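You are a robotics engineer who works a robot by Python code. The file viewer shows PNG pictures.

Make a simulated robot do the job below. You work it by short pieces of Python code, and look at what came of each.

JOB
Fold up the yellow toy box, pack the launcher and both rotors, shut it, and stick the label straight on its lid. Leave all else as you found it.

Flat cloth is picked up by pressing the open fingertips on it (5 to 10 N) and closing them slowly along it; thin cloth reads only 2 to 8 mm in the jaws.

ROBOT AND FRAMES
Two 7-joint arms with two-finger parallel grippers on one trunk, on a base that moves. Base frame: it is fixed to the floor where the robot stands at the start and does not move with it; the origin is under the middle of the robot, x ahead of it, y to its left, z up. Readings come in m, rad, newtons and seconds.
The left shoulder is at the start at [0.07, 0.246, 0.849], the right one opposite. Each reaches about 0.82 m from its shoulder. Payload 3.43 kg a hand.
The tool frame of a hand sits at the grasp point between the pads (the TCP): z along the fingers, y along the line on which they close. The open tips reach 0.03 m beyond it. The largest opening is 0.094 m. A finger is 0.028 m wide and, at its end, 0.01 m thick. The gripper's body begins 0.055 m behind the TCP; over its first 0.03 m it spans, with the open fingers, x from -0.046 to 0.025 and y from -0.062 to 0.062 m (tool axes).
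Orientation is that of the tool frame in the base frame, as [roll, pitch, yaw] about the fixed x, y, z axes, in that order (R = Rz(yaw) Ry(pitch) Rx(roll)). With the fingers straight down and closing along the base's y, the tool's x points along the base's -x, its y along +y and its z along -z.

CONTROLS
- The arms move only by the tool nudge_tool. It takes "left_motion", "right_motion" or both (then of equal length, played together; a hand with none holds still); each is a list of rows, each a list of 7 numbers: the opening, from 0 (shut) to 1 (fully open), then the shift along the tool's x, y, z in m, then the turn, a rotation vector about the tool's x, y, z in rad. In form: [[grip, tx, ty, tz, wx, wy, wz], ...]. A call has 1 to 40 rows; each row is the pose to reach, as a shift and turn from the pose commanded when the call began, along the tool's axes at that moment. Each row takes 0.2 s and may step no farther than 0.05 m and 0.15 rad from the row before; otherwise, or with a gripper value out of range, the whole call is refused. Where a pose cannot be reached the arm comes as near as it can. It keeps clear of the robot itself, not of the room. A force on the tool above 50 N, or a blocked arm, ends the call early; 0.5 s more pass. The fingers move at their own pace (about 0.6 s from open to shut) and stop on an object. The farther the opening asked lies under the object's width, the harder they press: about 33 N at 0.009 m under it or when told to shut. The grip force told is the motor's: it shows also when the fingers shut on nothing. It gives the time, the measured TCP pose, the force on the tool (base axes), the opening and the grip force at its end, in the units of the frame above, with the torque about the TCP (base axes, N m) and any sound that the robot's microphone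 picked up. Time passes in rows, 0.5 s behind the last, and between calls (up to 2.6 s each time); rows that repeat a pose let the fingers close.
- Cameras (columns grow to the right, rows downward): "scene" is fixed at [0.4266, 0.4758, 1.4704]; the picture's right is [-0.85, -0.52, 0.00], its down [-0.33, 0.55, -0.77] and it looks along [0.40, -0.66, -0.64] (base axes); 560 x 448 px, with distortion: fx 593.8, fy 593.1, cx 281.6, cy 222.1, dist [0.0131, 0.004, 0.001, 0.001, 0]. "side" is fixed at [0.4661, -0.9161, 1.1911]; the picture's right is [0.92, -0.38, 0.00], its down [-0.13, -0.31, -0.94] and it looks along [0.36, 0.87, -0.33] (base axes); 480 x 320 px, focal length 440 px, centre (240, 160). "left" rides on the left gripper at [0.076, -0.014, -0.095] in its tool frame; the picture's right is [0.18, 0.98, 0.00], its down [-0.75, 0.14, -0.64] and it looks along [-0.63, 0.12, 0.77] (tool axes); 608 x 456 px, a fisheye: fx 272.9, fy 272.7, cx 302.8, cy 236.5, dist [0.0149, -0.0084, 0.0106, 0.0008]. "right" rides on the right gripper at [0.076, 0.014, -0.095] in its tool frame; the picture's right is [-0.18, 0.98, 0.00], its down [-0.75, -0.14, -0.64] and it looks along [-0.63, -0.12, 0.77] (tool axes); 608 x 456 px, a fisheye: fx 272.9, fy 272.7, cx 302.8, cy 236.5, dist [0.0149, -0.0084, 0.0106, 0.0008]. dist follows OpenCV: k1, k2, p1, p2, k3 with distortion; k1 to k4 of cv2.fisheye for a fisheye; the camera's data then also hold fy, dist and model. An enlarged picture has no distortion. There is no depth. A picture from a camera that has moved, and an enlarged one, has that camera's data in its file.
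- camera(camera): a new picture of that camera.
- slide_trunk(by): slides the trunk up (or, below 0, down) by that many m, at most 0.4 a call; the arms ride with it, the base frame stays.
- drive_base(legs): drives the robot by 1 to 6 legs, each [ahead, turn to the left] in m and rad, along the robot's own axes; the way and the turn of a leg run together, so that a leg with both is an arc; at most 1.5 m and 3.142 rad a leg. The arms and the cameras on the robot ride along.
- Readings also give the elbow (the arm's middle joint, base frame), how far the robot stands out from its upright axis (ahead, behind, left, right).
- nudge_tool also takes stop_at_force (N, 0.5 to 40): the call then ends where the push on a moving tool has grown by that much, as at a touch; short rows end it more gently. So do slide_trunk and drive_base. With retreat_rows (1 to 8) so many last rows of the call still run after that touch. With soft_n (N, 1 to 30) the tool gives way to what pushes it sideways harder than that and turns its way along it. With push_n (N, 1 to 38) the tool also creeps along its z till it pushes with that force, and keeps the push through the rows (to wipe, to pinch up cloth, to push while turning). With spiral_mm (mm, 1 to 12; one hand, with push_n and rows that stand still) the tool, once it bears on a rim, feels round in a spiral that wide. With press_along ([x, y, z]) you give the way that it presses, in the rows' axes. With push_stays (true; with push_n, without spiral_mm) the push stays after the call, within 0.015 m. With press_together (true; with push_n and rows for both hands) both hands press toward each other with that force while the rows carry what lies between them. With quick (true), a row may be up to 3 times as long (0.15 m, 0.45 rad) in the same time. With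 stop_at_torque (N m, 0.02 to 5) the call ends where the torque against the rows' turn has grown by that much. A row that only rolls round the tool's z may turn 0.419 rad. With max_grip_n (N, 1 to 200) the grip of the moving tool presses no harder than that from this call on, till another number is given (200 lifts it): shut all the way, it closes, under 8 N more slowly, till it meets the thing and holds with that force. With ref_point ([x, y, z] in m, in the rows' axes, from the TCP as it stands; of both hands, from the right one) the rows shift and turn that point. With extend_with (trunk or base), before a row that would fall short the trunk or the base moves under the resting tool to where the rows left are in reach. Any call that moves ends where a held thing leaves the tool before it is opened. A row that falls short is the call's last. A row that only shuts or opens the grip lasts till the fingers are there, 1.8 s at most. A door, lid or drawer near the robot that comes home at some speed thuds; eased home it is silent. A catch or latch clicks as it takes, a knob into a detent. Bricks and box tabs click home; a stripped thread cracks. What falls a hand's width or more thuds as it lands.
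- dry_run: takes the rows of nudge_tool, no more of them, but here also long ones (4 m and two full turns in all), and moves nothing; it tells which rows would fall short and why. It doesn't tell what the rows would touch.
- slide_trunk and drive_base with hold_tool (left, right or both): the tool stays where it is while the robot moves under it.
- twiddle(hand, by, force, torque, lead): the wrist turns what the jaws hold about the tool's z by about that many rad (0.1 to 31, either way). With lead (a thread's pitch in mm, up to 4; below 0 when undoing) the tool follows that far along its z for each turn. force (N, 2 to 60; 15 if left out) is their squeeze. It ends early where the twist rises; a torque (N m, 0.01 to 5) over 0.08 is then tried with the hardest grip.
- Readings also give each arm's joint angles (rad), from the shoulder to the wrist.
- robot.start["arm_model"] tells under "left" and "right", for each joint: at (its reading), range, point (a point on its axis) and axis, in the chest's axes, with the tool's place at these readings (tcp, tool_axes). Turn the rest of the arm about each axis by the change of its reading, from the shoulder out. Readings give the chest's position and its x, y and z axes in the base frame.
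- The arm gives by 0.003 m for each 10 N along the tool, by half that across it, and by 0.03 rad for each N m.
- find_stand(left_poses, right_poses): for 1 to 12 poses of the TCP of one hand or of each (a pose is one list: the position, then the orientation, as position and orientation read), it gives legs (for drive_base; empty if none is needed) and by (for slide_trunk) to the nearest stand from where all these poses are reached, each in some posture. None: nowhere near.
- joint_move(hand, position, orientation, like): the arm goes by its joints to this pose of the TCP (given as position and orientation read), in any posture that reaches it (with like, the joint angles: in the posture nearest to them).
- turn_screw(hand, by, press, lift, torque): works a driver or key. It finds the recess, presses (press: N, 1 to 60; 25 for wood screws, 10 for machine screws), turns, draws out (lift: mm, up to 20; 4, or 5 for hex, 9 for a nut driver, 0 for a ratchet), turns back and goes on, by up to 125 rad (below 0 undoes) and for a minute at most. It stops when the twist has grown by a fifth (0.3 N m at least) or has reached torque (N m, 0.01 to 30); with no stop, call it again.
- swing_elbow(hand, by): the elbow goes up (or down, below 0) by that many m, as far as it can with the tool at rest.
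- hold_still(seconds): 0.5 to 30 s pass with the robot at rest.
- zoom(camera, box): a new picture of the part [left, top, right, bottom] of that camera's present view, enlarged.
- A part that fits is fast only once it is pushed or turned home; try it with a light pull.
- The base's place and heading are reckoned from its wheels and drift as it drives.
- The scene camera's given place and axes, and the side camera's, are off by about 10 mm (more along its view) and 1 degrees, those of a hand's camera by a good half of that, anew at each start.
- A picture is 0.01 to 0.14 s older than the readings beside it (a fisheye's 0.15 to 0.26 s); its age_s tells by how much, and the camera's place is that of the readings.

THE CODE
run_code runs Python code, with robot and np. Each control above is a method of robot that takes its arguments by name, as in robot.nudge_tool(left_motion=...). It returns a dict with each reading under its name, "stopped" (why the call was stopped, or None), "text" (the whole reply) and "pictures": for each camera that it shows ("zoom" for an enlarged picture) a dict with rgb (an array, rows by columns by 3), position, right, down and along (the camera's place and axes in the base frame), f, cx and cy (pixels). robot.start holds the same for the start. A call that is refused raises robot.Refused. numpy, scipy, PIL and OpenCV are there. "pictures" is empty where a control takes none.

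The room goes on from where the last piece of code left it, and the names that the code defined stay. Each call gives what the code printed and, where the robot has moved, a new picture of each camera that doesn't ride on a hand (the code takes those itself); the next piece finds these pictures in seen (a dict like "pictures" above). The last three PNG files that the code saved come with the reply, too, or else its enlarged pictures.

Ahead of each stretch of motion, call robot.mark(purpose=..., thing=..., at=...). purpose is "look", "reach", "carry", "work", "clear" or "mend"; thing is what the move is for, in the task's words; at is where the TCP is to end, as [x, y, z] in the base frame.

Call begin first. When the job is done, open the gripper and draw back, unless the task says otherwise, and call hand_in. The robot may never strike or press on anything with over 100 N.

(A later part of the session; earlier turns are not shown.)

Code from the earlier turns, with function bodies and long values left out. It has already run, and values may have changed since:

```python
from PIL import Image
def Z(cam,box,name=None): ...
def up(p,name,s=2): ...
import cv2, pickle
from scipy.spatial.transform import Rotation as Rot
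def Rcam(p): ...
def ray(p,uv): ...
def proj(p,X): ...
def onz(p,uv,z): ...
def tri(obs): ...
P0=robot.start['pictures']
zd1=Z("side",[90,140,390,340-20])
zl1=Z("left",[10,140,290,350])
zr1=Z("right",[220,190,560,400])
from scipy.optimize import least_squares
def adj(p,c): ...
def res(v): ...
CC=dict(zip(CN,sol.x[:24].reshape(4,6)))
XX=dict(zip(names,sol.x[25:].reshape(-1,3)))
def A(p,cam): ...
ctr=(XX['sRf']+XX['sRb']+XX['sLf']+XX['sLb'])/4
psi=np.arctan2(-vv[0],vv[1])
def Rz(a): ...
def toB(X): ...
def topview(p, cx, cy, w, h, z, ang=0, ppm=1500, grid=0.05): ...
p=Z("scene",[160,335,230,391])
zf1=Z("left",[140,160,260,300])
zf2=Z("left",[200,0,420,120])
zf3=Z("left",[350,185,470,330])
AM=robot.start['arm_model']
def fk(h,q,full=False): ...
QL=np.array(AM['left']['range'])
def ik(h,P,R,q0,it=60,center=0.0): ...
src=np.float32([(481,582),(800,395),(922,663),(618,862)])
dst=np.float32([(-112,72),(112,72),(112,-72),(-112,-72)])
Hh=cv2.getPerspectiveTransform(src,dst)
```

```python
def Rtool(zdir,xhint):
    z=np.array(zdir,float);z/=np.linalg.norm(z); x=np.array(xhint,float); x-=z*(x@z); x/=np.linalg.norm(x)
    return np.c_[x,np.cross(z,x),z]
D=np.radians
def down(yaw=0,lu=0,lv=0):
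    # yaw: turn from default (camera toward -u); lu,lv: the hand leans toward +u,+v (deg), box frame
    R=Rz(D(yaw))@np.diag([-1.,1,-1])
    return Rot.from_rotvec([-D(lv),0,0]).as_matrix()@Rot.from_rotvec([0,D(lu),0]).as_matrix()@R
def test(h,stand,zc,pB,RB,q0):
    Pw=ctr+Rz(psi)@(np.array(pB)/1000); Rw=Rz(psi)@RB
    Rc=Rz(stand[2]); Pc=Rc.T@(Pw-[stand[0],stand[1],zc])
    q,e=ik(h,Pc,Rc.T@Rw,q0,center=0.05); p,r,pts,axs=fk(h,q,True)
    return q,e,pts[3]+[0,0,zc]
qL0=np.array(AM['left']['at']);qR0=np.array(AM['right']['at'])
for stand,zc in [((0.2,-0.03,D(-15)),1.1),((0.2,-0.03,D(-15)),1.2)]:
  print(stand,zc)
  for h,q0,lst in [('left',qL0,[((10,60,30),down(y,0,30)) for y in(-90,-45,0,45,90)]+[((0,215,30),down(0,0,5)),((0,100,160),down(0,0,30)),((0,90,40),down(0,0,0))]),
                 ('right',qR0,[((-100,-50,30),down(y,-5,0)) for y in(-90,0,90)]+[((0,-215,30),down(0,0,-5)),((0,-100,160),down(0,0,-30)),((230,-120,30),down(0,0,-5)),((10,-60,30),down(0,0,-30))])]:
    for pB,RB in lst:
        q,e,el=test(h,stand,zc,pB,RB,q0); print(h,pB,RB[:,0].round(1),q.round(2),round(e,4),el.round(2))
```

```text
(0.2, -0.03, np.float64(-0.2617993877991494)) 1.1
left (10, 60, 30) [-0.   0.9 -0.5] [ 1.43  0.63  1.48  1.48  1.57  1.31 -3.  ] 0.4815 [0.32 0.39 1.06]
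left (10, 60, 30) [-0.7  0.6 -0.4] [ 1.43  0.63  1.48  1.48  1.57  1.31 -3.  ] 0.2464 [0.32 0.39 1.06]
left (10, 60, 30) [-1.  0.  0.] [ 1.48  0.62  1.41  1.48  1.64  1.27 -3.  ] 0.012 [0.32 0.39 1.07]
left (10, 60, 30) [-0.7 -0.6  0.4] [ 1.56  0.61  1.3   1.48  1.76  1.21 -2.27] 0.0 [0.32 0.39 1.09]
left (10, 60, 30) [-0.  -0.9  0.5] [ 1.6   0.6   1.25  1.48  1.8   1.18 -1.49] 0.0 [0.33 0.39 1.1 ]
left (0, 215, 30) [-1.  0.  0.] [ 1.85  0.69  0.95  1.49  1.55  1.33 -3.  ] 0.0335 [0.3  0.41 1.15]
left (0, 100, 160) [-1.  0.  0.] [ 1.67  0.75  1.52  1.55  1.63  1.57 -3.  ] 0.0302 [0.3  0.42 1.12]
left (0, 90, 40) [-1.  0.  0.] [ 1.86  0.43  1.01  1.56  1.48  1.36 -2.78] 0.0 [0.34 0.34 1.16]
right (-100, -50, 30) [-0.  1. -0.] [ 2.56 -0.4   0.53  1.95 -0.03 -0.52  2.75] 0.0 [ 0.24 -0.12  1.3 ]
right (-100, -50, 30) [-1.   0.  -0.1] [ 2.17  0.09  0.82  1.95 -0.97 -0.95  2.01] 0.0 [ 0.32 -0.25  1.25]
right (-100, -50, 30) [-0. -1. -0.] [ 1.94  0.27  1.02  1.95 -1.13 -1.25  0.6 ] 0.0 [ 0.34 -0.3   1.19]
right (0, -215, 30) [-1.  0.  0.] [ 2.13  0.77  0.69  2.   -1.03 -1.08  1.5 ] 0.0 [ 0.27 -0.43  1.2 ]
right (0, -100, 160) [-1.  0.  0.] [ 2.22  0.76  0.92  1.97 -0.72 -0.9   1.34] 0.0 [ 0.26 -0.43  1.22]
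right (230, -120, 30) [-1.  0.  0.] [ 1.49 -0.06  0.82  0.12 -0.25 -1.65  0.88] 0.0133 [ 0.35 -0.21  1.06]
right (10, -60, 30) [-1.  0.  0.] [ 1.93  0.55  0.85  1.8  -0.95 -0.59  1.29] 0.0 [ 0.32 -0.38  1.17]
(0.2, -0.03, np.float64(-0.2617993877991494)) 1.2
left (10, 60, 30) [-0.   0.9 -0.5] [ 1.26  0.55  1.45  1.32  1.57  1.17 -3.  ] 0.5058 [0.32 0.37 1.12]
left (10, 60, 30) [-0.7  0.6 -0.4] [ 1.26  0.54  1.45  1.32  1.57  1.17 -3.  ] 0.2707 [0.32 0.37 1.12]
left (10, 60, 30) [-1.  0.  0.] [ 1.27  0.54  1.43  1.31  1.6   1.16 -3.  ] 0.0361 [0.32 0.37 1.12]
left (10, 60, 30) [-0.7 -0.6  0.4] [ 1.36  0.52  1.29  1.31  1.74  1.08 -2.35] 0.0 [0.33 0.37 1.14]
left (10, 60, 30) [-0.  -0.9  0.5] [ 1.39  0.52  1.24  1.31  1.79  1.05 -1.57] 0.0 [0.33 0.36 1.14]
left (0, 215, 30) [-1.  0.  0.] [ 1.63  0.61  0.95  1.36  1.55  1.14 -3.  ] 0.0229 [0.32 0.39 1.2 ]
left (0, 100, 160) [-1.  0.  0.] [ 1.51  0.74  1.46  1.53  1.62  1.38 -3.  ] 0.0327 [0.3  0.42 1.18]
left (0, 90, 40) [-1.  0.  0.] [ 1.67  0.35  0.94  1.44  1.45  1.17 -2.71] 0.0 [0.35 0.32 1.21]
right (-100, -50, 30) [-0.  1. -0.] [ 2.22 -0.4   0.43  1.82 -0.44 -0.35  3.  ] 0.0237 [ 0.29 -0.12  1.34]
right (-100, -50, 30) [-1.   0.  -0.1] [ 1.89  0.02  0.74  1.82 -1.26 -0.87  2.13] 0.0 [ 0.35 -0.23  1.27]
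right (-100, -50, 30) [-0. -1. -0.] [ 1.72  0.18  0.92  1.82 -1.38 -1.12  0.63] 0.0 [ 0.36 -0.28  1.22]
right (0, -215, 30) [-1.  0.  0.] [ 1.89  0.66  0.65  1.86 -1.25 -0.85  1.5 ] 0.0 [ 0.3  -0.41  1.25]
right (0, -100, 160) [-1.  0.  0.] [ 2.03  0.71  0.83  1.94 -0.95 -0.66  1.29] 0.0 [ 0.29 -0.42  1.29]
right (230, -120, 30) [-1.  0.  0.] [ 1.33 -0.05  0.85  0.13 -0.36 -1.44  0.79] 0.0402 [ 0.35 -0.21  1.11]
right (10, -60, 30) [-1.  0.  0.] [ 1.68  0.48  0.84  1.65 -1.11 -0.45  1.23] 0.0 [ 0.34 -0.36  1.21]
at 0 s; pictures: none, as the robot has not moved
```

```python
rng=np.random.default_rng(0)
stand,zc=(0.2,-0.03,D(-15)),1.12
for h,pB,RB in [('left',(10,60,30),down(0,0,30)),('left',(0,215,30),down(0,0,5)),('left',(0,90,40),down(0,0,0)),('right',(0,-215,30),down(0,0,-5)),('right',(0,-90,40),down(0,0,0))]:
    out=[]
    for k in range(25):
        q0=np.r_[1.8,0.6,0.9,1.6,rng.uniform(-2.8,2.8,3)]
        q,e,el=test(h,stand,zc,pB,RB,q0)
        if e<1e-3 and not any(np.abs(q[4:]-o[4:]).max()<0.9 for o in out): out.append(q); print(h,pB,q.round(2),el.round(2))
```

```text
left (10, 60, 30) [ 2.11 -0.04  0.2   1.45  0.78 -0.92 -0.26] [0.33 0.23 1.24]
left (10, 60, 30) [ 2.13 -0.29 -0.04  1.45 -2.5   1.1   2.13] [0.32 0.17 1.24]
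left (10, 60, 30) [1.89 0.39 0.74 1.45 2.45 0.9  3.  ] [0.34 0.34 1.18]
left (10, 60, 30) [ 1.74  0.51  0.97  1.45 -0.49 -1.    0.53] [0.33 0.37 1.15]
left (0, 215, 30) [2.14 0.24 0.27 1.47 2.51 0.88 2.92] [0.32 0.31 1.25]
left (0, 215, 30) [ 1.88  0.63  0.83  1.48 -0.8  -1.21  0.7 ] [0.31 0.4  1.18]
left (0, 215, 30) [ 2.18 -0.03 -0.01  1.48  0.38 -0.85 -0.12] [0.32 0.24 1.26]
left (0, 215, 30) [0.8  0.56 2.44 1.47 0.15 2.26 2.63] [0.27 0.38 0.96]
left (0, 215, 30) [ 2.1  -0.4  -0.39  1.47 -2.57  1.04  2.12] [0.32 0.14 1.23]
left (0, 90, 40) [ 2.1   0.16  0.58  1.55 -0.55 -0.98  0.82] [0.33 0.28 1.24]
left (0, 90, 40) [ 0.85  0.35  2.28  1.55 -0.06  2.41  2.81] [0.29 0.32 0.95]
left (0, 90, 40) [ 1.82  0.42  1.    1.55  1.47  1.32 -2.76] [0.34 0.34 1.17]
right (0, -215, 30) [ 2.2   0.61  0.52  1.98  1.72  0.87 -2.2 ] [ 0.28 -0.4   1.24]
right (0, -215, 30) [ 2.36  0.26  0.25  1.98 -0.5  -0.55  0.96] [ 0.29 -0.31  1.3 ]
right (0, -215, 30) [ 2.42 -0.2  -0.    1.98  0.68 -0.53  0.01] [ 0.28 -0.19  1.31]
right (0, -90, 40) [ 2.05  0.25  0.75  1.7   1.79  1.05 -2.11] [ 0.33 -0.3   1.23]
right (0, -90, 40) [ 0.65  0.21  2.44  1.7  -0.6   2.78  2.99] [ 0.26 -0.29  0.91]
right (0, -90, 40) [ 2.1   0.2   0.68  1.7  -0.72 -0.98  1.53] [ 0.33 -0.28  1.25]
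at 0 s; pictures: none, as the robot has not moved
```

```python
LAST={}; CMD={}; GR={'left':1.0,'right':1.0}
def pose(r,h): return np.array(r[h+'_position'],float),Rot.from_euler('xyz',r[h+'_orientation']).as_matrix()
def note(r,sync=()):
    LAST.update({k:v for k,v in r.items() if k not in('pictures','text')})
    for h in sync:
        if h+'_position' in r: CMD[h]=pose(r,h)
    return r
note(robot.start,('left','right'))
robot.mark(purpose="reach",thing="yellow toy box",at=[0.66,-0.07,1.17])
r=note(robot.slide_trunk(by=0.18),('left','right')); print(r['text'])
r=note(robot.drive_base(legs=[[0.225,D(-15)]]),('left','right')); print(r['text'])
```

```text
time_s: 2.8
left_position: [0.4172, 0.0801, 1.1755]
left_orientation: [3.141, 0.0, -3.141]
left_wrist_force: [-1.0, 1.1, -0.7]
left_ft_torque: [0.05, -0.03, 0.0]
left_finger_gap: 0.0941
left_grasp_force: 0.1
left_joint angles: [2.608, 0.401, 1.206, 1.436, 1.655, 2.279, -3.0]
left_elbow: [0.2194, 0.335, 1.2612]
right_position: [0.4059, -0.285, 1.0898]
right_orientation: [-3.139, 0.002, 3.141]
right_wrist_force: [0.4, 0.5, 0.9]
right_ft_torque: [0.0, 0.02, 0.03]
right_finger_gap: 0.0942
right_grasp_force: 0.1
right_joint angles: [2.957, 0.904, 0.658, 1.866, -0.098, -2.112, 1.361]
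right_elbow: [0.1261, -0.4639, 1.2158]
trunk travel left (down, up): [-0.609, 0.231]
robot x, y, heading: [-0.001, -0.0029, 0.002]
stands out: [0.472, 0.272, 0.41, 0.543]
chest position: [-0.0006, -0.0002, 1.0289]
chest axes: [[1.0, 0.0, -0.0004], [0.0, 1.0, 0.0002], [0.0004, -0.0002, 1.0]]
time_s: 5.3
left_position: [0.6442, -0.0524, 1.1775]
left_orientation: [-3.141, 0.002, 2.888]
left_wrist_force: [-0.5, -0.4, 0.5]
left_ft_torque: [0.0, 0.01, -0.01]
left_finger_gap: 0.0941
left_grasp_force: 0.0
left_joint angles: [2.609, 0.4, 1.206, 1.435, 1.655, 2.281, -3.002]
left_elbow: [0.5151, 0.2406, 1.2618]
right_position: [0.5416, -0.4046, 1.0902]
right_orientation: [-3.139, 0.002, 2.887]
right_wrist_force: [0.5, 0.0, -0.1]
right_ft_torque: [0.0, 0.03, 0.01]
right_finger_gap: 0.0942
right_grasp_force: 0.0
right_joint angles: [2.958, 0.904, 0.656, 1.866, -0.098, -2.112, 1.36]
right_elbow: [0.2285, -0.5055, 1.2135]
trunk travel left (down, up): [-0.61, 0.23]
robot x, y, heading: [0.2179, -0.0294, -0.254]
stands out: [0.472, 0.272, 0.41, 0.543]
chest position: [0.2196, -0.0285, 1.031]
chest axes: [[0.968, -0.2508, -0.0005], [0.2508, 0.968, 0.0002], [0.0004, -0.0003, 1.0]]
at 5 s; pictures: scene, side
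```

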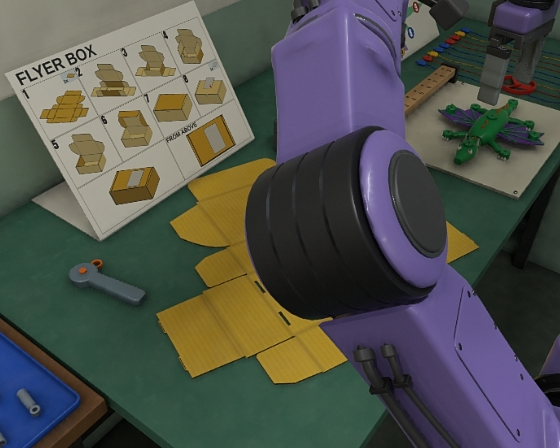

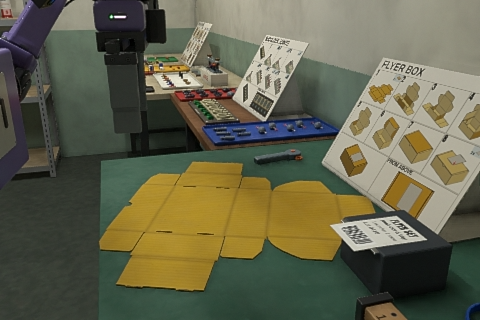

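```python
def cam(c): return robot.camera(camera=c)['pictures'][c]
pl=cam('left');pr=cam('right')
def Bw(pB): return ctr+np.array(pB,float)/1000@Rz(psi).T
def half(s):
    return [(-145.3,11*s),(-145.3,107.3*s),(-143,107.3*s),(-141,149*s),(-127.7,173*s),(-78.3,173.2*s),(-74.2,169.3*s),(-73.5,107.8*s),(-72.2,112*s),(-72.2,185*s),(-68,185.5*s),(-65.3,263.2*s),(65.3,263.2*s),(68,185.5*s),(72.2,185*s),(72.2,112*s),(73.5,107.8*s),(74.2,169.3*s),(78.3,173.2*s),(127.7,173*s),(141,149*s),(143,107.3*s),(145,107.3*s),(147.5,100*s),(155,120.5*s),(168.6,137.3*s),(184.7,151.5*s),(206.3,164*s),(255,164*s),(277,100*s),(283.5,99.7*s),(284.5,94*s),(340,92*s),(353.5,76*s)]
OUT=np.array([(a,b,0) for a,b in half(1)+half(-1)[::-1]])
def dense(P,n=6): 
    P=np.array(P); return np.vstack([np.linspace(P[i],P[i+1],n) for i in range(len(P)-1)])
def draw(p,lines,s=2,col=(255,0,0),base=None):
    im=cv2.resize(p['rgb'],None,fx=s,fy=s,interpolation=cv2.INTER_CUBIC) if base is None else base
    for L in lines:
        L=dense(L); ok=((L-p['position'])@p['along']>0.005)
        uv=proj(p,L)*s
        for i in range(len(uv)-1):
            if ok[i] and ok[i+1] and np.abs(uv[i:i+2]).max()<5000: cv2.line(im,tuple(int(x) for x in (uv[i]-0.5)*16),tuple(int(x) for x in (uv[i+1]-0.5)*16),col,1,cv2.LINE_AA,4)
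    return im
# hand camera corrections in the tool frame
R0={h:pose(robot.start,h)[1] for h in('left','right')}
CT={h:np.r_[R0[h].T@CC[h][:3],R0[h].T@CC[h][3:]] for h in R0}
def AH(p,h,Rt=None):
    Rt=pose(LAST,h)[1] if Rt is None else Rt
    return adj(p,np.r_[Rt@CT[h][:3],Rt@CT[h][3:]])
Image.fromarray(draw(AH(pl,'left'),[Bw(OUT)])).save('z1.png')
Image.fromarray(draw(AH(pr,'right'),[Bw(OUT)])).save('z2.png')
```

```text
at 5 s; pictures: z1.png, z2.png
```

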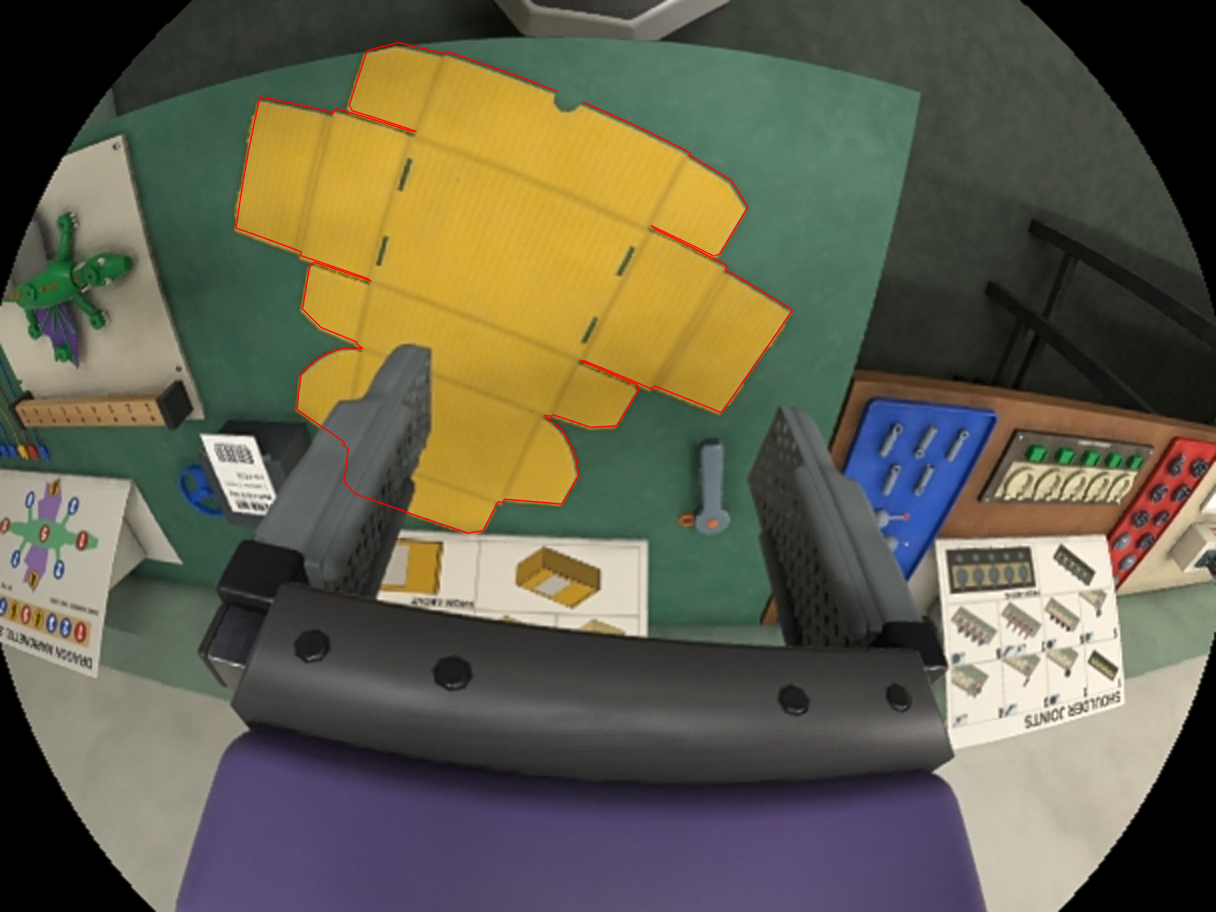

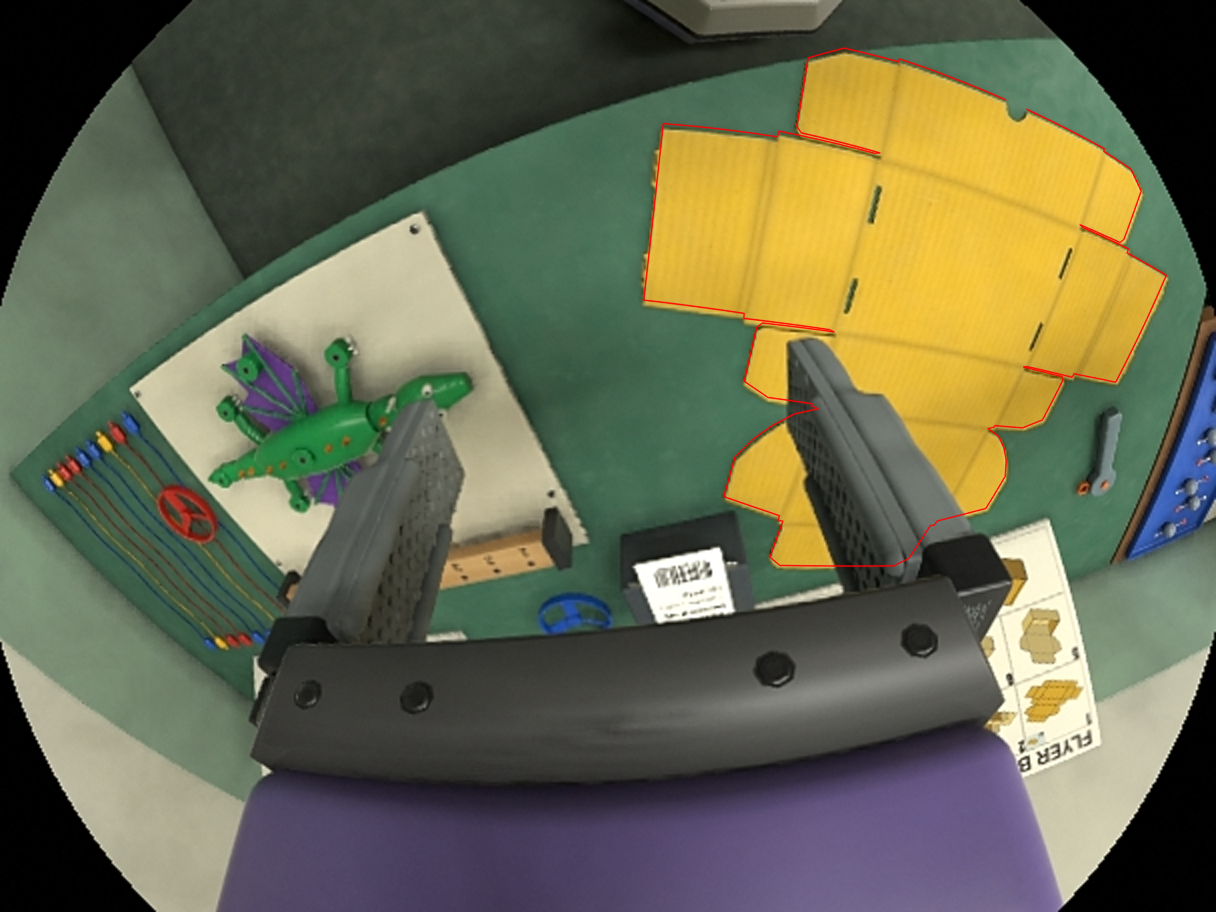

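```python
from scipy.ndimage import map_coordinates, gaussian_filter
def yel(p):
    a=p['rgb'].astype(float); return gaussian_filter(a[...,0]-a[...,2],0.6)
def outline_samples(step=6):
    S=[]
    for i in range(len(OUT)-1):
        a,b=OUT[i],OUT[i+1]; L=np.linalg.norm(b-a)
        if L<20: continue
        m=(a+b)/2
        if 70<abs(m[0])<75 and abs(m[1])<186: continue
        if m[0]>145 and (m[0]<205 or m[0]>280): continue
        t=(b-a)/L
        for s in np.arange(5,L-4,step):
            x=a+t*s
            if abs(x[1])>262 and 18<abs(x[0])<57: continue
            S.append((x,t))
    return S
OS=outline_samples()
def find_edges(p,PW,TW,rng_px=8,minc=45):
    Y=yel(p); uv=proj(p,PW); t=proj(p,PW+0.001*TW)-uv; t/=np.linalg.norm(t,axis=1,keepdims=True); n=np.c_[-t[:,1],t[:,0]]
    out=[]; s=np.arange(-rng_px,rng_px+.01,0.25)
    for i in range(len(uv)):
        q=uv[i]+s[:,None]*n[i]
        if q.min()<2 or q[:,0].max()>Y.shape[1]-2 or q[:,1].max()>Y.shape[0]-2: continue
        f=map_coordinates(Y,[q[:,1]-0.5,q[:,0]-0.5],order=1); g=np.abs(np.gradient(f)); k=g.argmax()
        if abs(f[0]-f[-1])<minc or k<3 or k>len(s)-4: continue
        w=g[k-3:k+4]; out.append((i,uv[i]+n[i]*(s[k-3:k+4]@w/w.sum()),n[i]))
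    return out
VIEWS=[]
def addview(h,box,Rt=None):
    p=Z(h,box); VIEWS.append((h,p,pose(LAST,h)[1])); return p
for b in([110,10,270,170],[250,60,410,220],[130,130,300,280]): addview('left',b)
for b in([310,10,470,170],[440,20,600,200],[340,140,520,290]): addview('right',b)
OP=np.array([s[0] for s in OS]);OT=np.array([s[1] for s in OS])
def fitblank(views,ctr0,psi0,CT0,extra=None,rng_px=8):
    data=[]
    for h,p,Rt in views:
        pa=adj(p,np.r_[Rt@CT0[h][:3],Rt@CT0[h][3:]])
        e=find_edges(pa,ctr0+OP/1000@Rz(psi0).T,OT@Rz(psi0).T,rng_px)
        data.append((np.array([x[0] for x in e]),np.array([x[1] for x in e]),np.array([x[2] for x in e])))
    def f(v):
        c={'left':v[4:10],'right':v[10:16]}; r=[]
        for (h,p,Rt),(I,U,N) in zip(views,data):
            if len(I)==0: continue
            pa=adj(p,np.r_[Rt@c[h][:3],Rt@c[h][3:]])
            r+=list(((proj(pa,v[:3]+OP[I]/1000@Rz(v[3]).T)-U)*N).sum(1)/1.5)
        for h in c: r+=list(c[h][:3]/0.004)+list(c[h][3:]/0.007)
        if extra: r+=extra(v)
        return np.array(r)
    s=least_squares(f,np.r_[ctr0,psi0,CT0['left'],CT0['right']],loss='soft_l1',x_scale=0.01)
    print([len(d[0]) for d in data],'rms',np.sqrt(np.mean(s.fun**2)))
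    return s.x
v=fitblank(VIEWS,ctr,psi,CT); print(v[:4],np.degrees(v[3]),v[4:10],v[10:]); print(CT)
# fingertips as seen, in the tool frame, on the plane z=0.03
P,R=pose(robot.start,'left')
for p,uv in[(zf1,(793,176)),(zf1,(803,505)),(zf3,(376,179)),(zf3,(246,445))]:
    for c in (np.zeros(6),v[4:10]):
        pa=adj(p,np.r_[R@c[:3],R@c[3:]]); d=ray(pa,np.array(uv)/2)[0]@R; o=(pa['position']-P)@R
        print(((o+d*(0.03-o[2])/d[2])*1000).round(1),end=' ')
    print()
T_l1=(Z('left',[70,200,170,280]),pose(LAST,'left')[1]); T_l2=(Z('left',[320,205,400,285]),pose(LAST,'left')[1])
T_r1=(Z('right',[255,245,385,330]),pose(LAST,'right')[1]); T_r2=(Z('right',[60,220,130,290]),pose(LAST,'right')[1])
up(T_l1[0],'z1.png',1);up(T_r1[0],'z2.png',1);up(T_r2[0],'z3.png',1)
```

```text
[81, 78, 58, 31, 124, 55] rms 0.2875216683648208
[ 0.6963 -0.1525  0.8075 -0.5088] -29.154407612040583 [ 0.0018 -0.0018  0.0003  0.0023 -0.0013 -0.0013] [-0.0018  0.0018 -0.0003  0.0026  0.0047  0.0032]
{'left': array([ 0.0019, -0.0008,  0.0005,  0.0016,  0.0023, -0.0039]), 'right': array([-0.0019,  0.0023,  0.0001,  0.0006,  0.0046, -0.0026])}
[  7.8 -47.3  30. ] [  9.5 -49.2  30. ] 
[-19.7 -47.3  30. ] [-18.  -49.2  30. ] 
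[ 7.1 50.2 30. ] [ 9.1 48.  30. ] 
[-20.3  49.9  30. ] [-18.3  47.7  30. ]
at 5 s; pictures: z1.png, z2.png, z3.png
```

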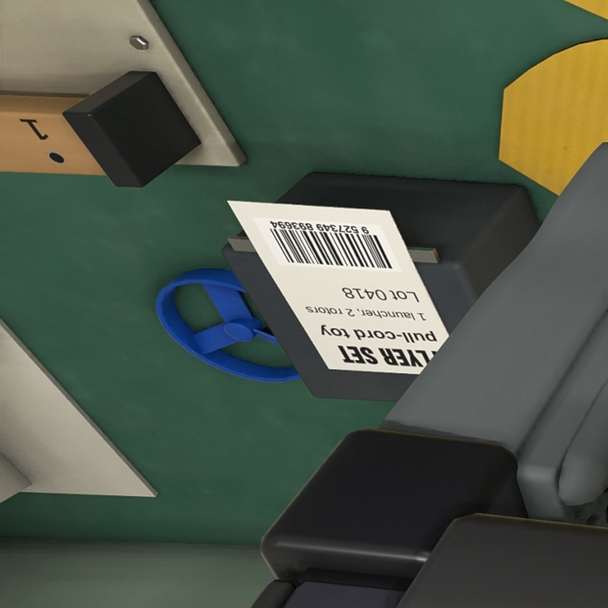

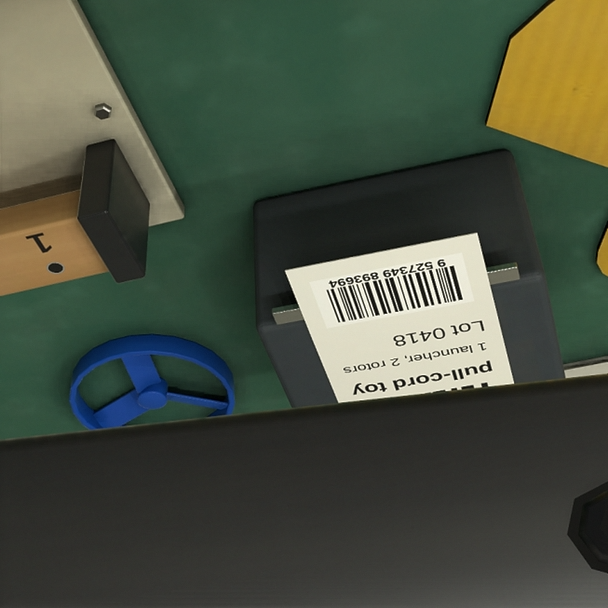

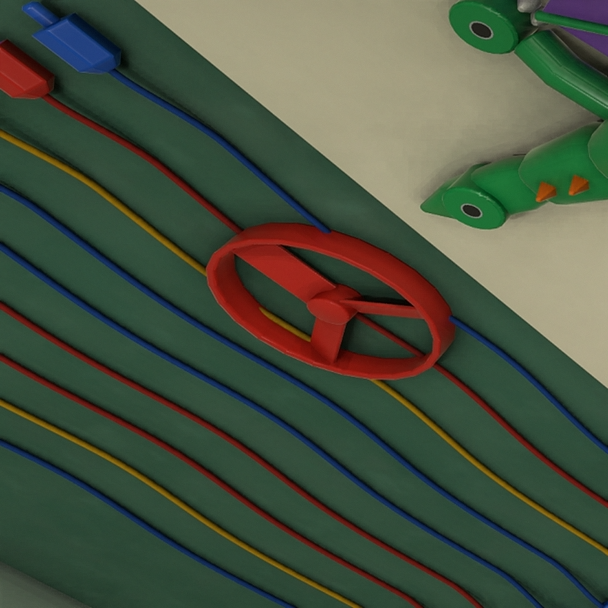

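```python
import time
from scipy.spatial.transform import Slerp
OLD=dict(ctr=ctr.copy(),psi=psi)
ctr=v[:3].copy(); psi=v[3]; CT={'left':v[4:10].copy(),'right':v[10:16].copy()}
GAP=0.0941
def W(pB,RB): return Bw(pB),Rz(psi)@RB
def tipW(pB,RB,off=(0,0,30)):
    # pose of the TCP such that the tool point off (mm) is at pB (mm, box frame)
    return W(np.array(pB,float)-RB@np.array(off,float),RB)
def inB(P): return (np.array(P)-ctr)@Rz(psi)*1000
def eul(R): return Rot.from_matrix(R).as_euler('xyz').tolist()
def seg(a,b,n):
    (P0_,R0_,g0),(P1,R1_,g1)=a,b; rv=Rot.from_matrix(R0_.T@R1_).as_rotvec()
    return [(P0_+(P1-P0_)*k/n,R0_@Rot.from_rotvec(rv*k/n).as_matrix(),g0+(g1-g0)*k/n) for k in range(1,n+1)]
def path(h,wps,ds=0.035,da=0.13,start=None):
    cur=start or (*CMD[h],GR[h]); out=[]
    for w in wps:
        g=cur[2] if len(w)<3 or w[2] is None else w[2]; nx=(np.array(w[0],float),w[1],g)
        d=w[3] if len(w)>3 else ds
        n=max(1,int(np.ceil(np.linalg.norm(nx[0]-cur[0])/d-1e-6)),int(np.ceil(Rot.from_matrix(cur[1].T@nx[1]).magnitude()/da-1e-6)))
        out+=seg(cur,nx,n); cur=nx
    return out
def stretch(h,ps,n):
    full=[(*CMD[h],GR[h])]+ps; out=[]
    for k in range(1,n+1):
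        s=k*len(ps)/n; i=min(int(s),len(ps)-1); f=s-i; a,b=full[i],full[i+1]
        out.append((a[0]+(b[0]-a[0])*f,a[1]@Rot.from_rotvec(Rot.from_matrix(a[1].T@b[1]).as_rotvec()*f).as_matrix(),a[2]+(b[2]-a[2])*f))
    return out
def rows(h,ps):
    P,R=CMD[h]
    return [[float(np.clip(g,0,1))]+(R.T@(p-P)).tolist()+Rot.from_matrix(R.T@r).as_rotvec().tolist() for p,r,g in ps]
def mk(left,right):
    ps={h:p for h,p in(('left',left),('right',right)) if p}
    n=max(len(p) for p in ps.values())
    ps={h:(p if len(p)==n else stretch(h,p,n)) for h,p in ps.items()}
    return ps,{h+'_motion':rows(h,p) for h,p in ps.items()}
def dry(left=None,right=None):
    ps,kw=mk(left,right); t=robot.dry_run(**kw)['text']; print('DRY',len(list(ps.values())[0]),t[:700]); return t
def status(r=None,hs=('left','right')):
    for h in hs:
        P,R=pose(LAST,h); F=Rz(psi).T@np.array(LAST[h+'_wrist_force'])
        e=(P-CMD[h][0])@Rz(psi)*1000
        print(f" {h[0]} tcp",inB(P).round(1),'err',e.round(1),round(Rot.from_matrix(R.T@CMD[h][1]).magnitude(),3),'F',F.round(1),'T',(Rz(psi).T@np.array(LAST[h+'_ft_torque'])).round(2),'gap',LAST[h+'_finger_gap'],LAST[h+'_grasp_force'],'q',np.round(LAST[h+'_joint angles'],1))
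KNOWN=('time_s','left_','right_','trunk travel','robot x','stands out','chest ')
def extra(r):
    x=[l for l in r['text'].split('\n') if not l.startswith(KNOWN)]
    if x or r.get('stopped'): print(' >>',r.get('stopped'),'|',' | '.join(x))
def go(left=None,right=None,quiet=False,**kw):
    ps,k=mk(left,right); r=robot.nudge_tool(**k,**kw); note(r)
    for h,p in ps.items():
        GR[h]=p[-1][2]
        CMD[h]=pose(r,h) if (r['stopped'] or 'push_n' in kw or 'soft_n' in kw) else (p[-1][0],p[-1][1])
    extra(r)
    if not quiet: status(hs=list(ps))
    return r
def chestik(h,P,R,q0,center=0.05):
    Rc=np.array(LAST['chest axes']).T; return ik(h,Rc.T@(P-np.array(LAST['chest position'])),Rc.T@R,q0,center=center)
RH=down(-90,0,25)
P,R=tipW((22,70,45),RH)
q,e=chestik('left',P,R,[1.9,0.7,1.0,1.5,-0.6,-1.2,2.2]); print(q,e)
robot.mark(purpose="reach",thing="yellow toy box floor (hold it down)",at=tipW((22,70,5),RH)[0].tolist())
r=note(robot.joint_move(hand='left',position=P.tolist(),orientation=eul(R),like=q.tolist()),('left',)); extra(r); status(); print(r['time_s'],r['left_elbow'])
```

```text
[ 2.481  -0.4014 -0.2172  1.5839  1.4582 -1.3862  3.002 ] 0.41870444799991036
 l tcp [21.6 82.6 72.3] err [0. 0. 0.] 0.0 F [-0.6 -0.1  0.2] T [0.01 0.03 0.  ] gap 0.0941 0.1 q [2.2 0.4 0.7 1.5 2.4 1.2 1.5]
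 r tcp [ -12.6 -295.6  282.9] err [-0.3 -0.1  0.2] 0.0 F [-1.   0.5  0.2] T [ 0.03  0.01 -0.01] gap 0.0942 0.0 q [ 3.   0.9  0.7  1.9 -0.1 -2.1  1.4]
9.9 [0.5987, 0.2223, 1.1743]
at 10 s; pictures: scene, side
```

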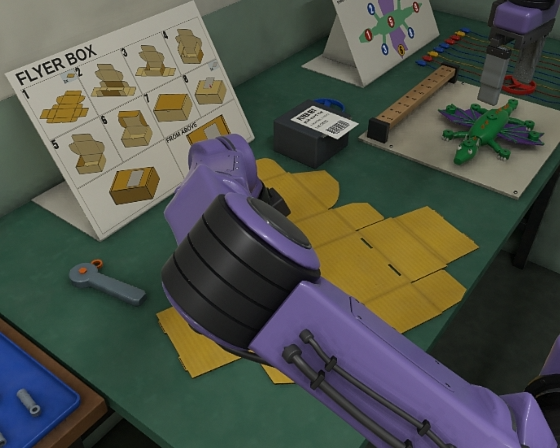

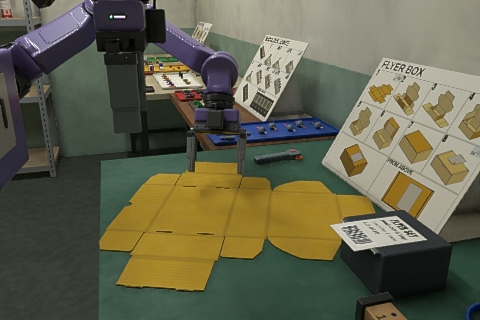

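```python
RF=down(90,-3,0)
def pad(side,g=1.0,x=-4): return (x,side*g*GAP*500,30)   # tip edge of a pad, tool mm
pl_=path('left',[(*tipW((22,70,14),RH),0.69)])
pr_=path('right',[tipW((-150,-110,110),down(70,-3,0),pad(1)),tipW((-155,-52,25),RF,pad(1))],ds=0.04)
t=dry(pl_,pr_)
```

```text
DRY 11 every row is in reach
at 10 s; pictures: scene, side
```

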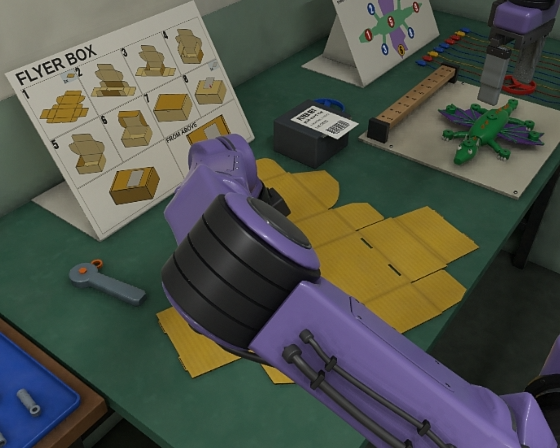

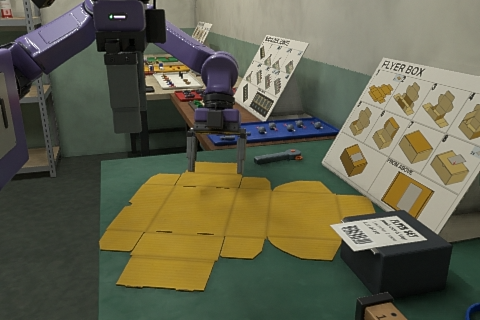

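```python
robot.mark(purpose="reach",thing="front wall of the yellow toy box",at=pr_[-1][0].tolist())
go(pl_,pr_)
robot.mark(purpose="work",thing="hold the box floor down",at=tipW((22,70,2),RH)[0].tolist())
r=go(path('left',[tipW((22,70,-4),RH)],ds=0.002),stop_at_force=8)
print(r['text'])
pr=cam('right');pl=cam('left')
Image.fromarray(draw(AH(pr,'right'),[Bw(OUT)])).save('z1.png')
Image.fromarray(draw(AH(pl,'left'),[Bw(OUT)])).save('z2.png')
```

```text
>> None | left joints allow a turn about the tool's z of: [4.712, -1.745] | right joints allow a turn about the tool's z of: [3.491, -4.363]
 l tcp [22.5 81.1 40.6] err [ 0.5 -1.6 -0.6] 0.003 F [-0.4 -0.7  0.8] T [-0.04  0.    0.02] gap 0.0651 0.1 q [2.1 0.4 0.7 1.5 2.4 1.1 1.5]
 r tcp [-109.7  -55.7   59.5] err [-0.1  0.3  2.1] 0.005 F [0.3 0.9 0.5] T [-0.02 -0.01 -0.01] gap 0.0942 0.0 q [ 2.   0.4  1.2  2.1 -0.8 -1.5  0.7]
 >> stopped in row 9 (left hand): the force on the tool changed by as much as was asked; the commanded pose now lies on the row's line, as far along as the tool got | left joints allow a turn about the tool's z of: [4.712, -1.745] | stopped in row 9 (left hand): the force on the tool changed by as much as was asked; the commanded pose now lies on the row's line, as far along as the tool got
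 l tcp [24.  82.7 28.8] err [0. 0. 0.] 0.0 F [ 0.6 -0.   0.4] T [-0.02 -0.01 -0.01] gap 0.065 0.0 q [2.1 0.4 0.7 1.5 2.4 1.1 1.5]
time_s: 15.1
left_position: [0.7575, -0.092, 0.8363]
left_orientation: [3.139, 0.436, 1.062]
left_wrist_force: [0.5, -0.3, 0.4]
left_ft_torque: [-0.02, 0.0, -0.01]
left_finger_gap: 0.065
left_grasp_force: 0.0
left_joint angles: [2.119, 0.382, 0.724, 1.517, 2.396, 1.066, 1.499]
left_elbow: [0.6113, 0.2168, 1.1563]
right_position: [0.5734, -0.148, 0.8669]
right_orientation: [-3.093, -0.001, -2.08]
right_wrist_force: [0.5, 0.1, -0.5]
right_ft_torque: [0.01, -0.01, -0.03]
right_finger_gap: 0.0942
right_grasp_force: 0.0
right_joint angles: [2.046, 0.45, 1.237, 2.087, -0.848, -1.525, 0.663]
right_elbow: [0.4416, -0.445, 1.1451]
left joints allow a turn about the tool's z of: [4.712, -1.745]
trunk travel left (down, up): [-0.61, 0.23]
robot x, y, heading: [0.2179, -0.0294, -0.254]
stands out: [0.61, 0.272, 0.415, 0.414]
chest position: [0.2192, -0.0282, 1.0309]
chest axes: [[0.968, -0.2508, 0.0], [0.2508, 0.968, 0.0], [0.0, 0.0, 1.0]]
stopped in row 9 (left hand): the force on the tool changed by as much as was asked; the commanded pose now lies on the row's line, as far along as the tool got
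at 15 s; pictures: scene, side, z1.png, z2.png
```

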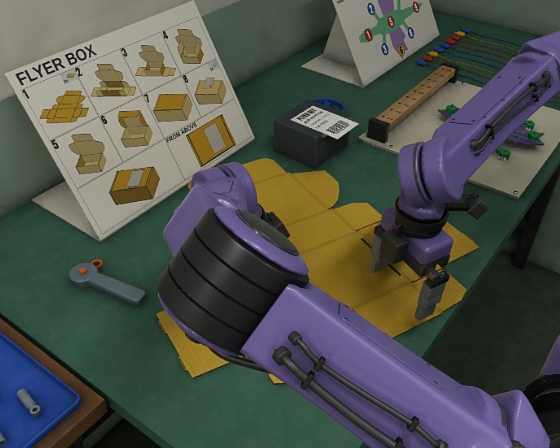

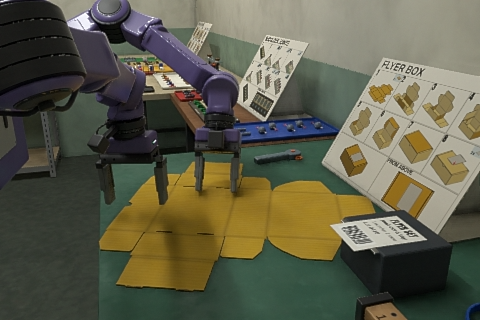

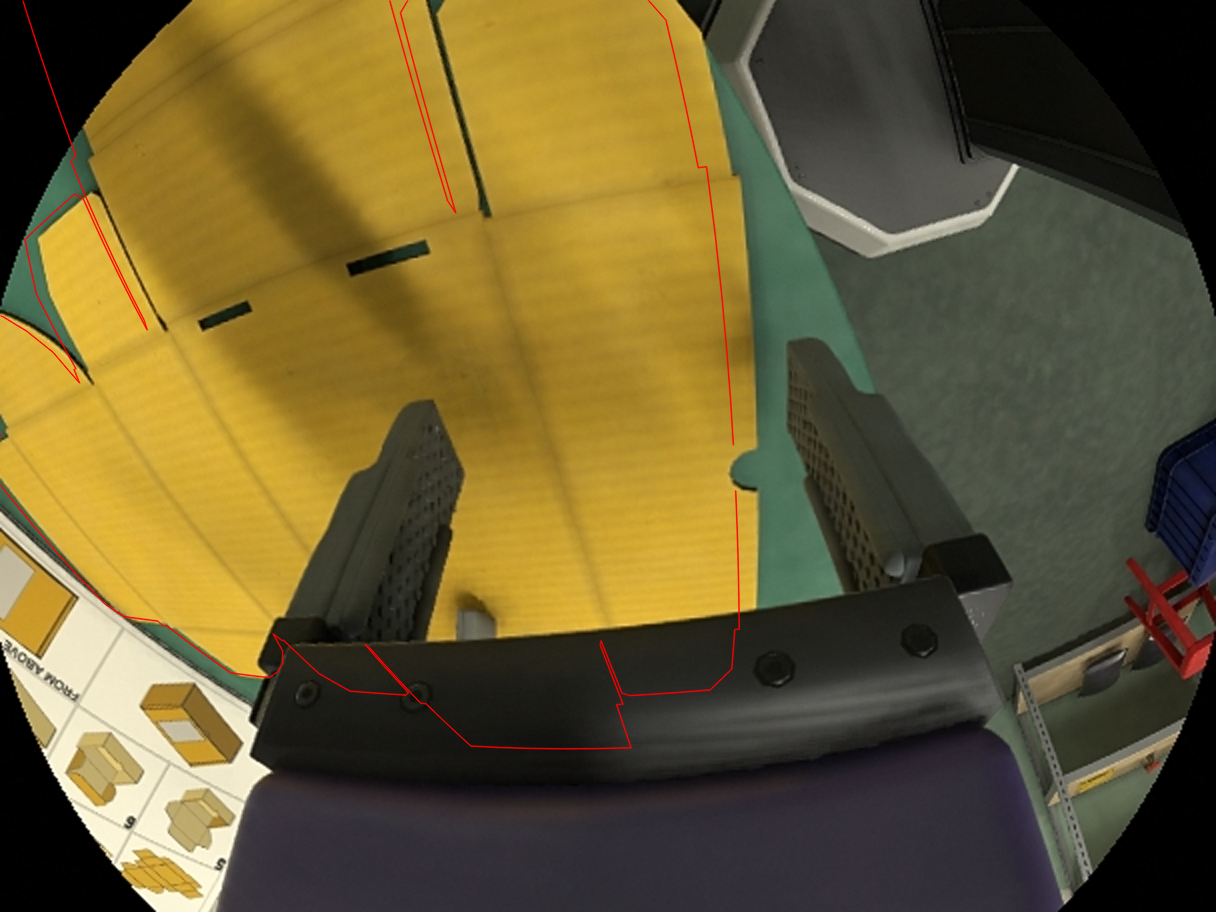

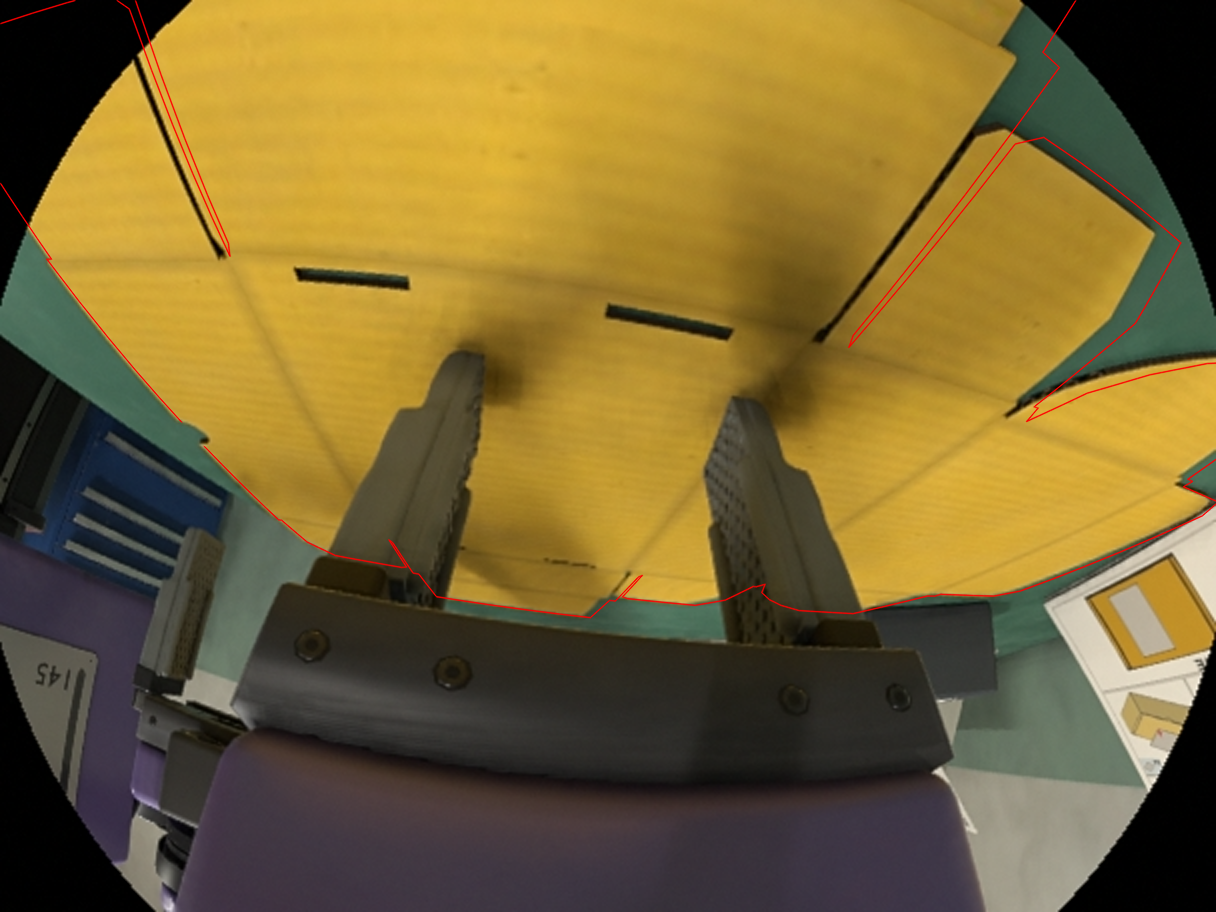

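```python
RL,RR=pose(LAST,'left')[1],pose(LAST,'right')[1]
PT=[('right',pr,RR,(-73,-107.8),(487,216)),('right',pr,RR,(72.9,-107.8),(166,330)),('right',pr,RR,(-145.3,-107.3),(740,177)),('right',pr,RR,(-145.3,-11),(757,449)),('right',pr,RR,(-145.3,11),(758,491)),('right',pr,RR,(-37.4,-103.3),(388,258)),('right',pr,RR,(37.4,-103.3),(225,316)),('right',pr,RR,(72.2,-185),(90,157)),
('left',pl,RL,(-73,107.8),(221,257)),('left',pl,RL,(73,107.8),(820,341)),('left',pl,RL,(-37.4,103.3),(352,279)),('left',pl,RL,(37.4,103.3),(669,322)),('left',pl,RL,(147.5,100),(1008,414)),('left',pl,RL,(127.7,173),(1154,233)),('left',pl,RL,(72.2,185),(1016,58)),('left',pl,RL,(-145.3,107.3),(49,262))]
def ex(v):
    c={'left':v[4:10],'right':v[10:16]}; r=[]
    for h,p,Rt,b,uv in PT:
        pa=adj(p,np.r_[Rt@c[h][:3],Rt@c[h][3:]])
        r+=list((proj(pa,v[:3]+Rz(v[3])@np.r_[b,0]/1000)[0]-np.array(uv)/2)/0.5)
    return r
v=fitblank(VIEWS,ctr,psi,CT,ex); print(v[:4],np.degrees(v[3]),v[4:10],v[10:]); print((np.array(ex(v))*0.5).round(1))
P,R=pose(robot.start,'left')
for p,uv in[(zf1,(793,176)),(zf1,(803,505)),(zf3,(376,179)),(zf3,(246,445))]:
    c=v[4:10]; pa=adj(p,np.r_[R@c[:3],R@c[3:]]); d=ray(pa,np.array(uv)/2)[0]@R; o=(pa['position']-P)@R
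    print(((o+d*(0.03-o[2])/d[2])*1000).round(1))
P,R=pose(LAST,'right')
for uv in[(788,343),(788,432),(433,402),(465,474)]:
    c=v[10:16]; pa=adj(pr,np.r_[R@c[:3],R@c[3:]]); d=ray(pa,np.array(uv)/2)[0]@R; o=(pa['position']-P)@R
    print(((o+d*(0.03-o[2])/d[2])*1000).round(1))
```

```text
[80, 81, 59, 60, 124, 62] rms 0.5904881422572191
[ 0.6886 -0.1525  0.795  -0.5098] -29.211491745626695 [ 0.0044 -0.0026  0.0097  0.0028  0.0089  0.0009] [0.0052 0.0004 0.011  0.0041 0.0065 0.0041]
[ 0.2  0.2 -0.  -0.2 -0.  -0.8  0.5 -0.2  0.3  1.1 -0.7  0.4 -0.2 -0.  -0.5  0.8  0.1  1.  -0.   0.6 -0.4 -0.1  1.4  0.3 -0.   1.4  0.1 -0.3  0.3 -0.3 -2.
  0.1]
[ 18.9 -47.5  30. ]
[ -6.2 -47.5  30. ]
[18.4 41.9 30. ]
[-6.6 41.5 30. ]
[21.2 46.4 30. ]
[-5.3 46.3 30. ]
[ 21.1 -42.7  30. ]
[ -3.2 -42.6  30. ]
at 15 s; pictures: none, as the robot has not moved
```

```python
zr_=[Z('right',[370,150,440,240]),Z('right',[190,185,260,255])]
RLs=pose(robot.start,'left'); RRn=pose(LAST,'right')
FT=[('left',zf1,RLs,(1,-1),(793,176)),('left',zf1,RLs,(-1,-1),(803,505)),('left',zf3,RLs,(1,1),(376,179)),('left',zf3,RLs,(-1,1),(246,445)),
    ('right',pr,RRn,(1,1),(788,343)),('right',pr,RRn,(-1,1),(788,432)),('right',pr,RRn,(1,-1),(433,402)),('right',pr,RRn,(-1,-1),(465,474))]
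data=[]
for h,p,Rt in VIEWS:
    pa=adj(p,np.r_[Rt@CT[h][:3],Rt@CT[h][3:]]); e=find_edges(pa,ctr+OP/1000@Rz(psi).T,OT@Rz(psi).T,8)
    data.append((np.array([x[0] for x in e]),np.array([x[1] for x in e]),np.array([x[2] for x in e])))
def f(v,parts=False):
    c={'left':v[4:10],'right':v[10:16]}; sc=1+v[16]; r1=[];r2=[];r3=[]
    for (h,p,Rt),(I,U,N) in zip(VIEWS,data):
        pa=adj(p,np.r_[Rt@c[h][:3],Rt@c[h][3:]]); r1+=list(((proj(pa,v[:3]+sc*OP[I]/1000@Rz(v[3]).T)-U)*N).sum(1)/3)
    for h,p,Rt,b,uv in PT:
        pa=adj(p,np.r_[Rt@c[h][:3],Rt@c[h][3:]]); r2+=list((proj(pa,v[:3]+sc*Rz(v[3])@np.r_[b,0]/1000)[0]-np.array(uv)/2)/0.7)
    for h,p,(P,Rt),(sx,sy),uv in FT:
        pa=adj(p,np.r_[Rt@c[h][:3],Rt@c[h][3:]]); X=P+Rt@np.array([v[17]+sx*v[18],sy*v[19],v[20]])
        r3+=list((proj(pa,X)[0]-np.array(uv)/2)/p['f']/0.004)
    pr_=[v[16]/0.02,v[17]/0.005,(v[18]-0.014)/0.001,(v[19]-0.0475)/0.001,(v[20]-0.03)/0.002]
    for h in c: pr_+=list(c[h][:3]/0.004)+list(c[h][3:]/0.007)
    if parts: return [np.sqrt(np.mean(np.square(x))) for x in(r1,r2,r3,pr_)]
    return np.r_[r1,r2,r3,pr_]
s=least_squares(f,np.r_[ctr,psi,CT['left'],CT['right'],0,0,0.014,0.0475,0.03],x_scale=0.01); v=s.x
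print(v[:4],np.degrees(v[3]),v[4:10],v[10:16],v[16:],f(v,True))
up(zr_[0],'z1.png',1);up(zr_[1],'z2.png',1)
p=Z('side',[160,130,270,203]);up(p,'z3.png')
```

```text
[ 0.6916 -0.151   0.8003 -0.5081] -29.113084620470204 [ 0.007  -0.0007  0.0019  0.0023  0.0016 -0.0011] [ 0.0046 -0.0011  0.0033  0.0021  0.004   0.0016] [0.0104 0.0026 0.0136 0.0475 0.0296] [np.float64(0.1571222451814357), np.float64(0.7592050276265773), np.float64(0.5448955797873322), np.float64(0.6341375315786936)]
at 15 s; pictures: z1.png, z2.png, z3.png
```

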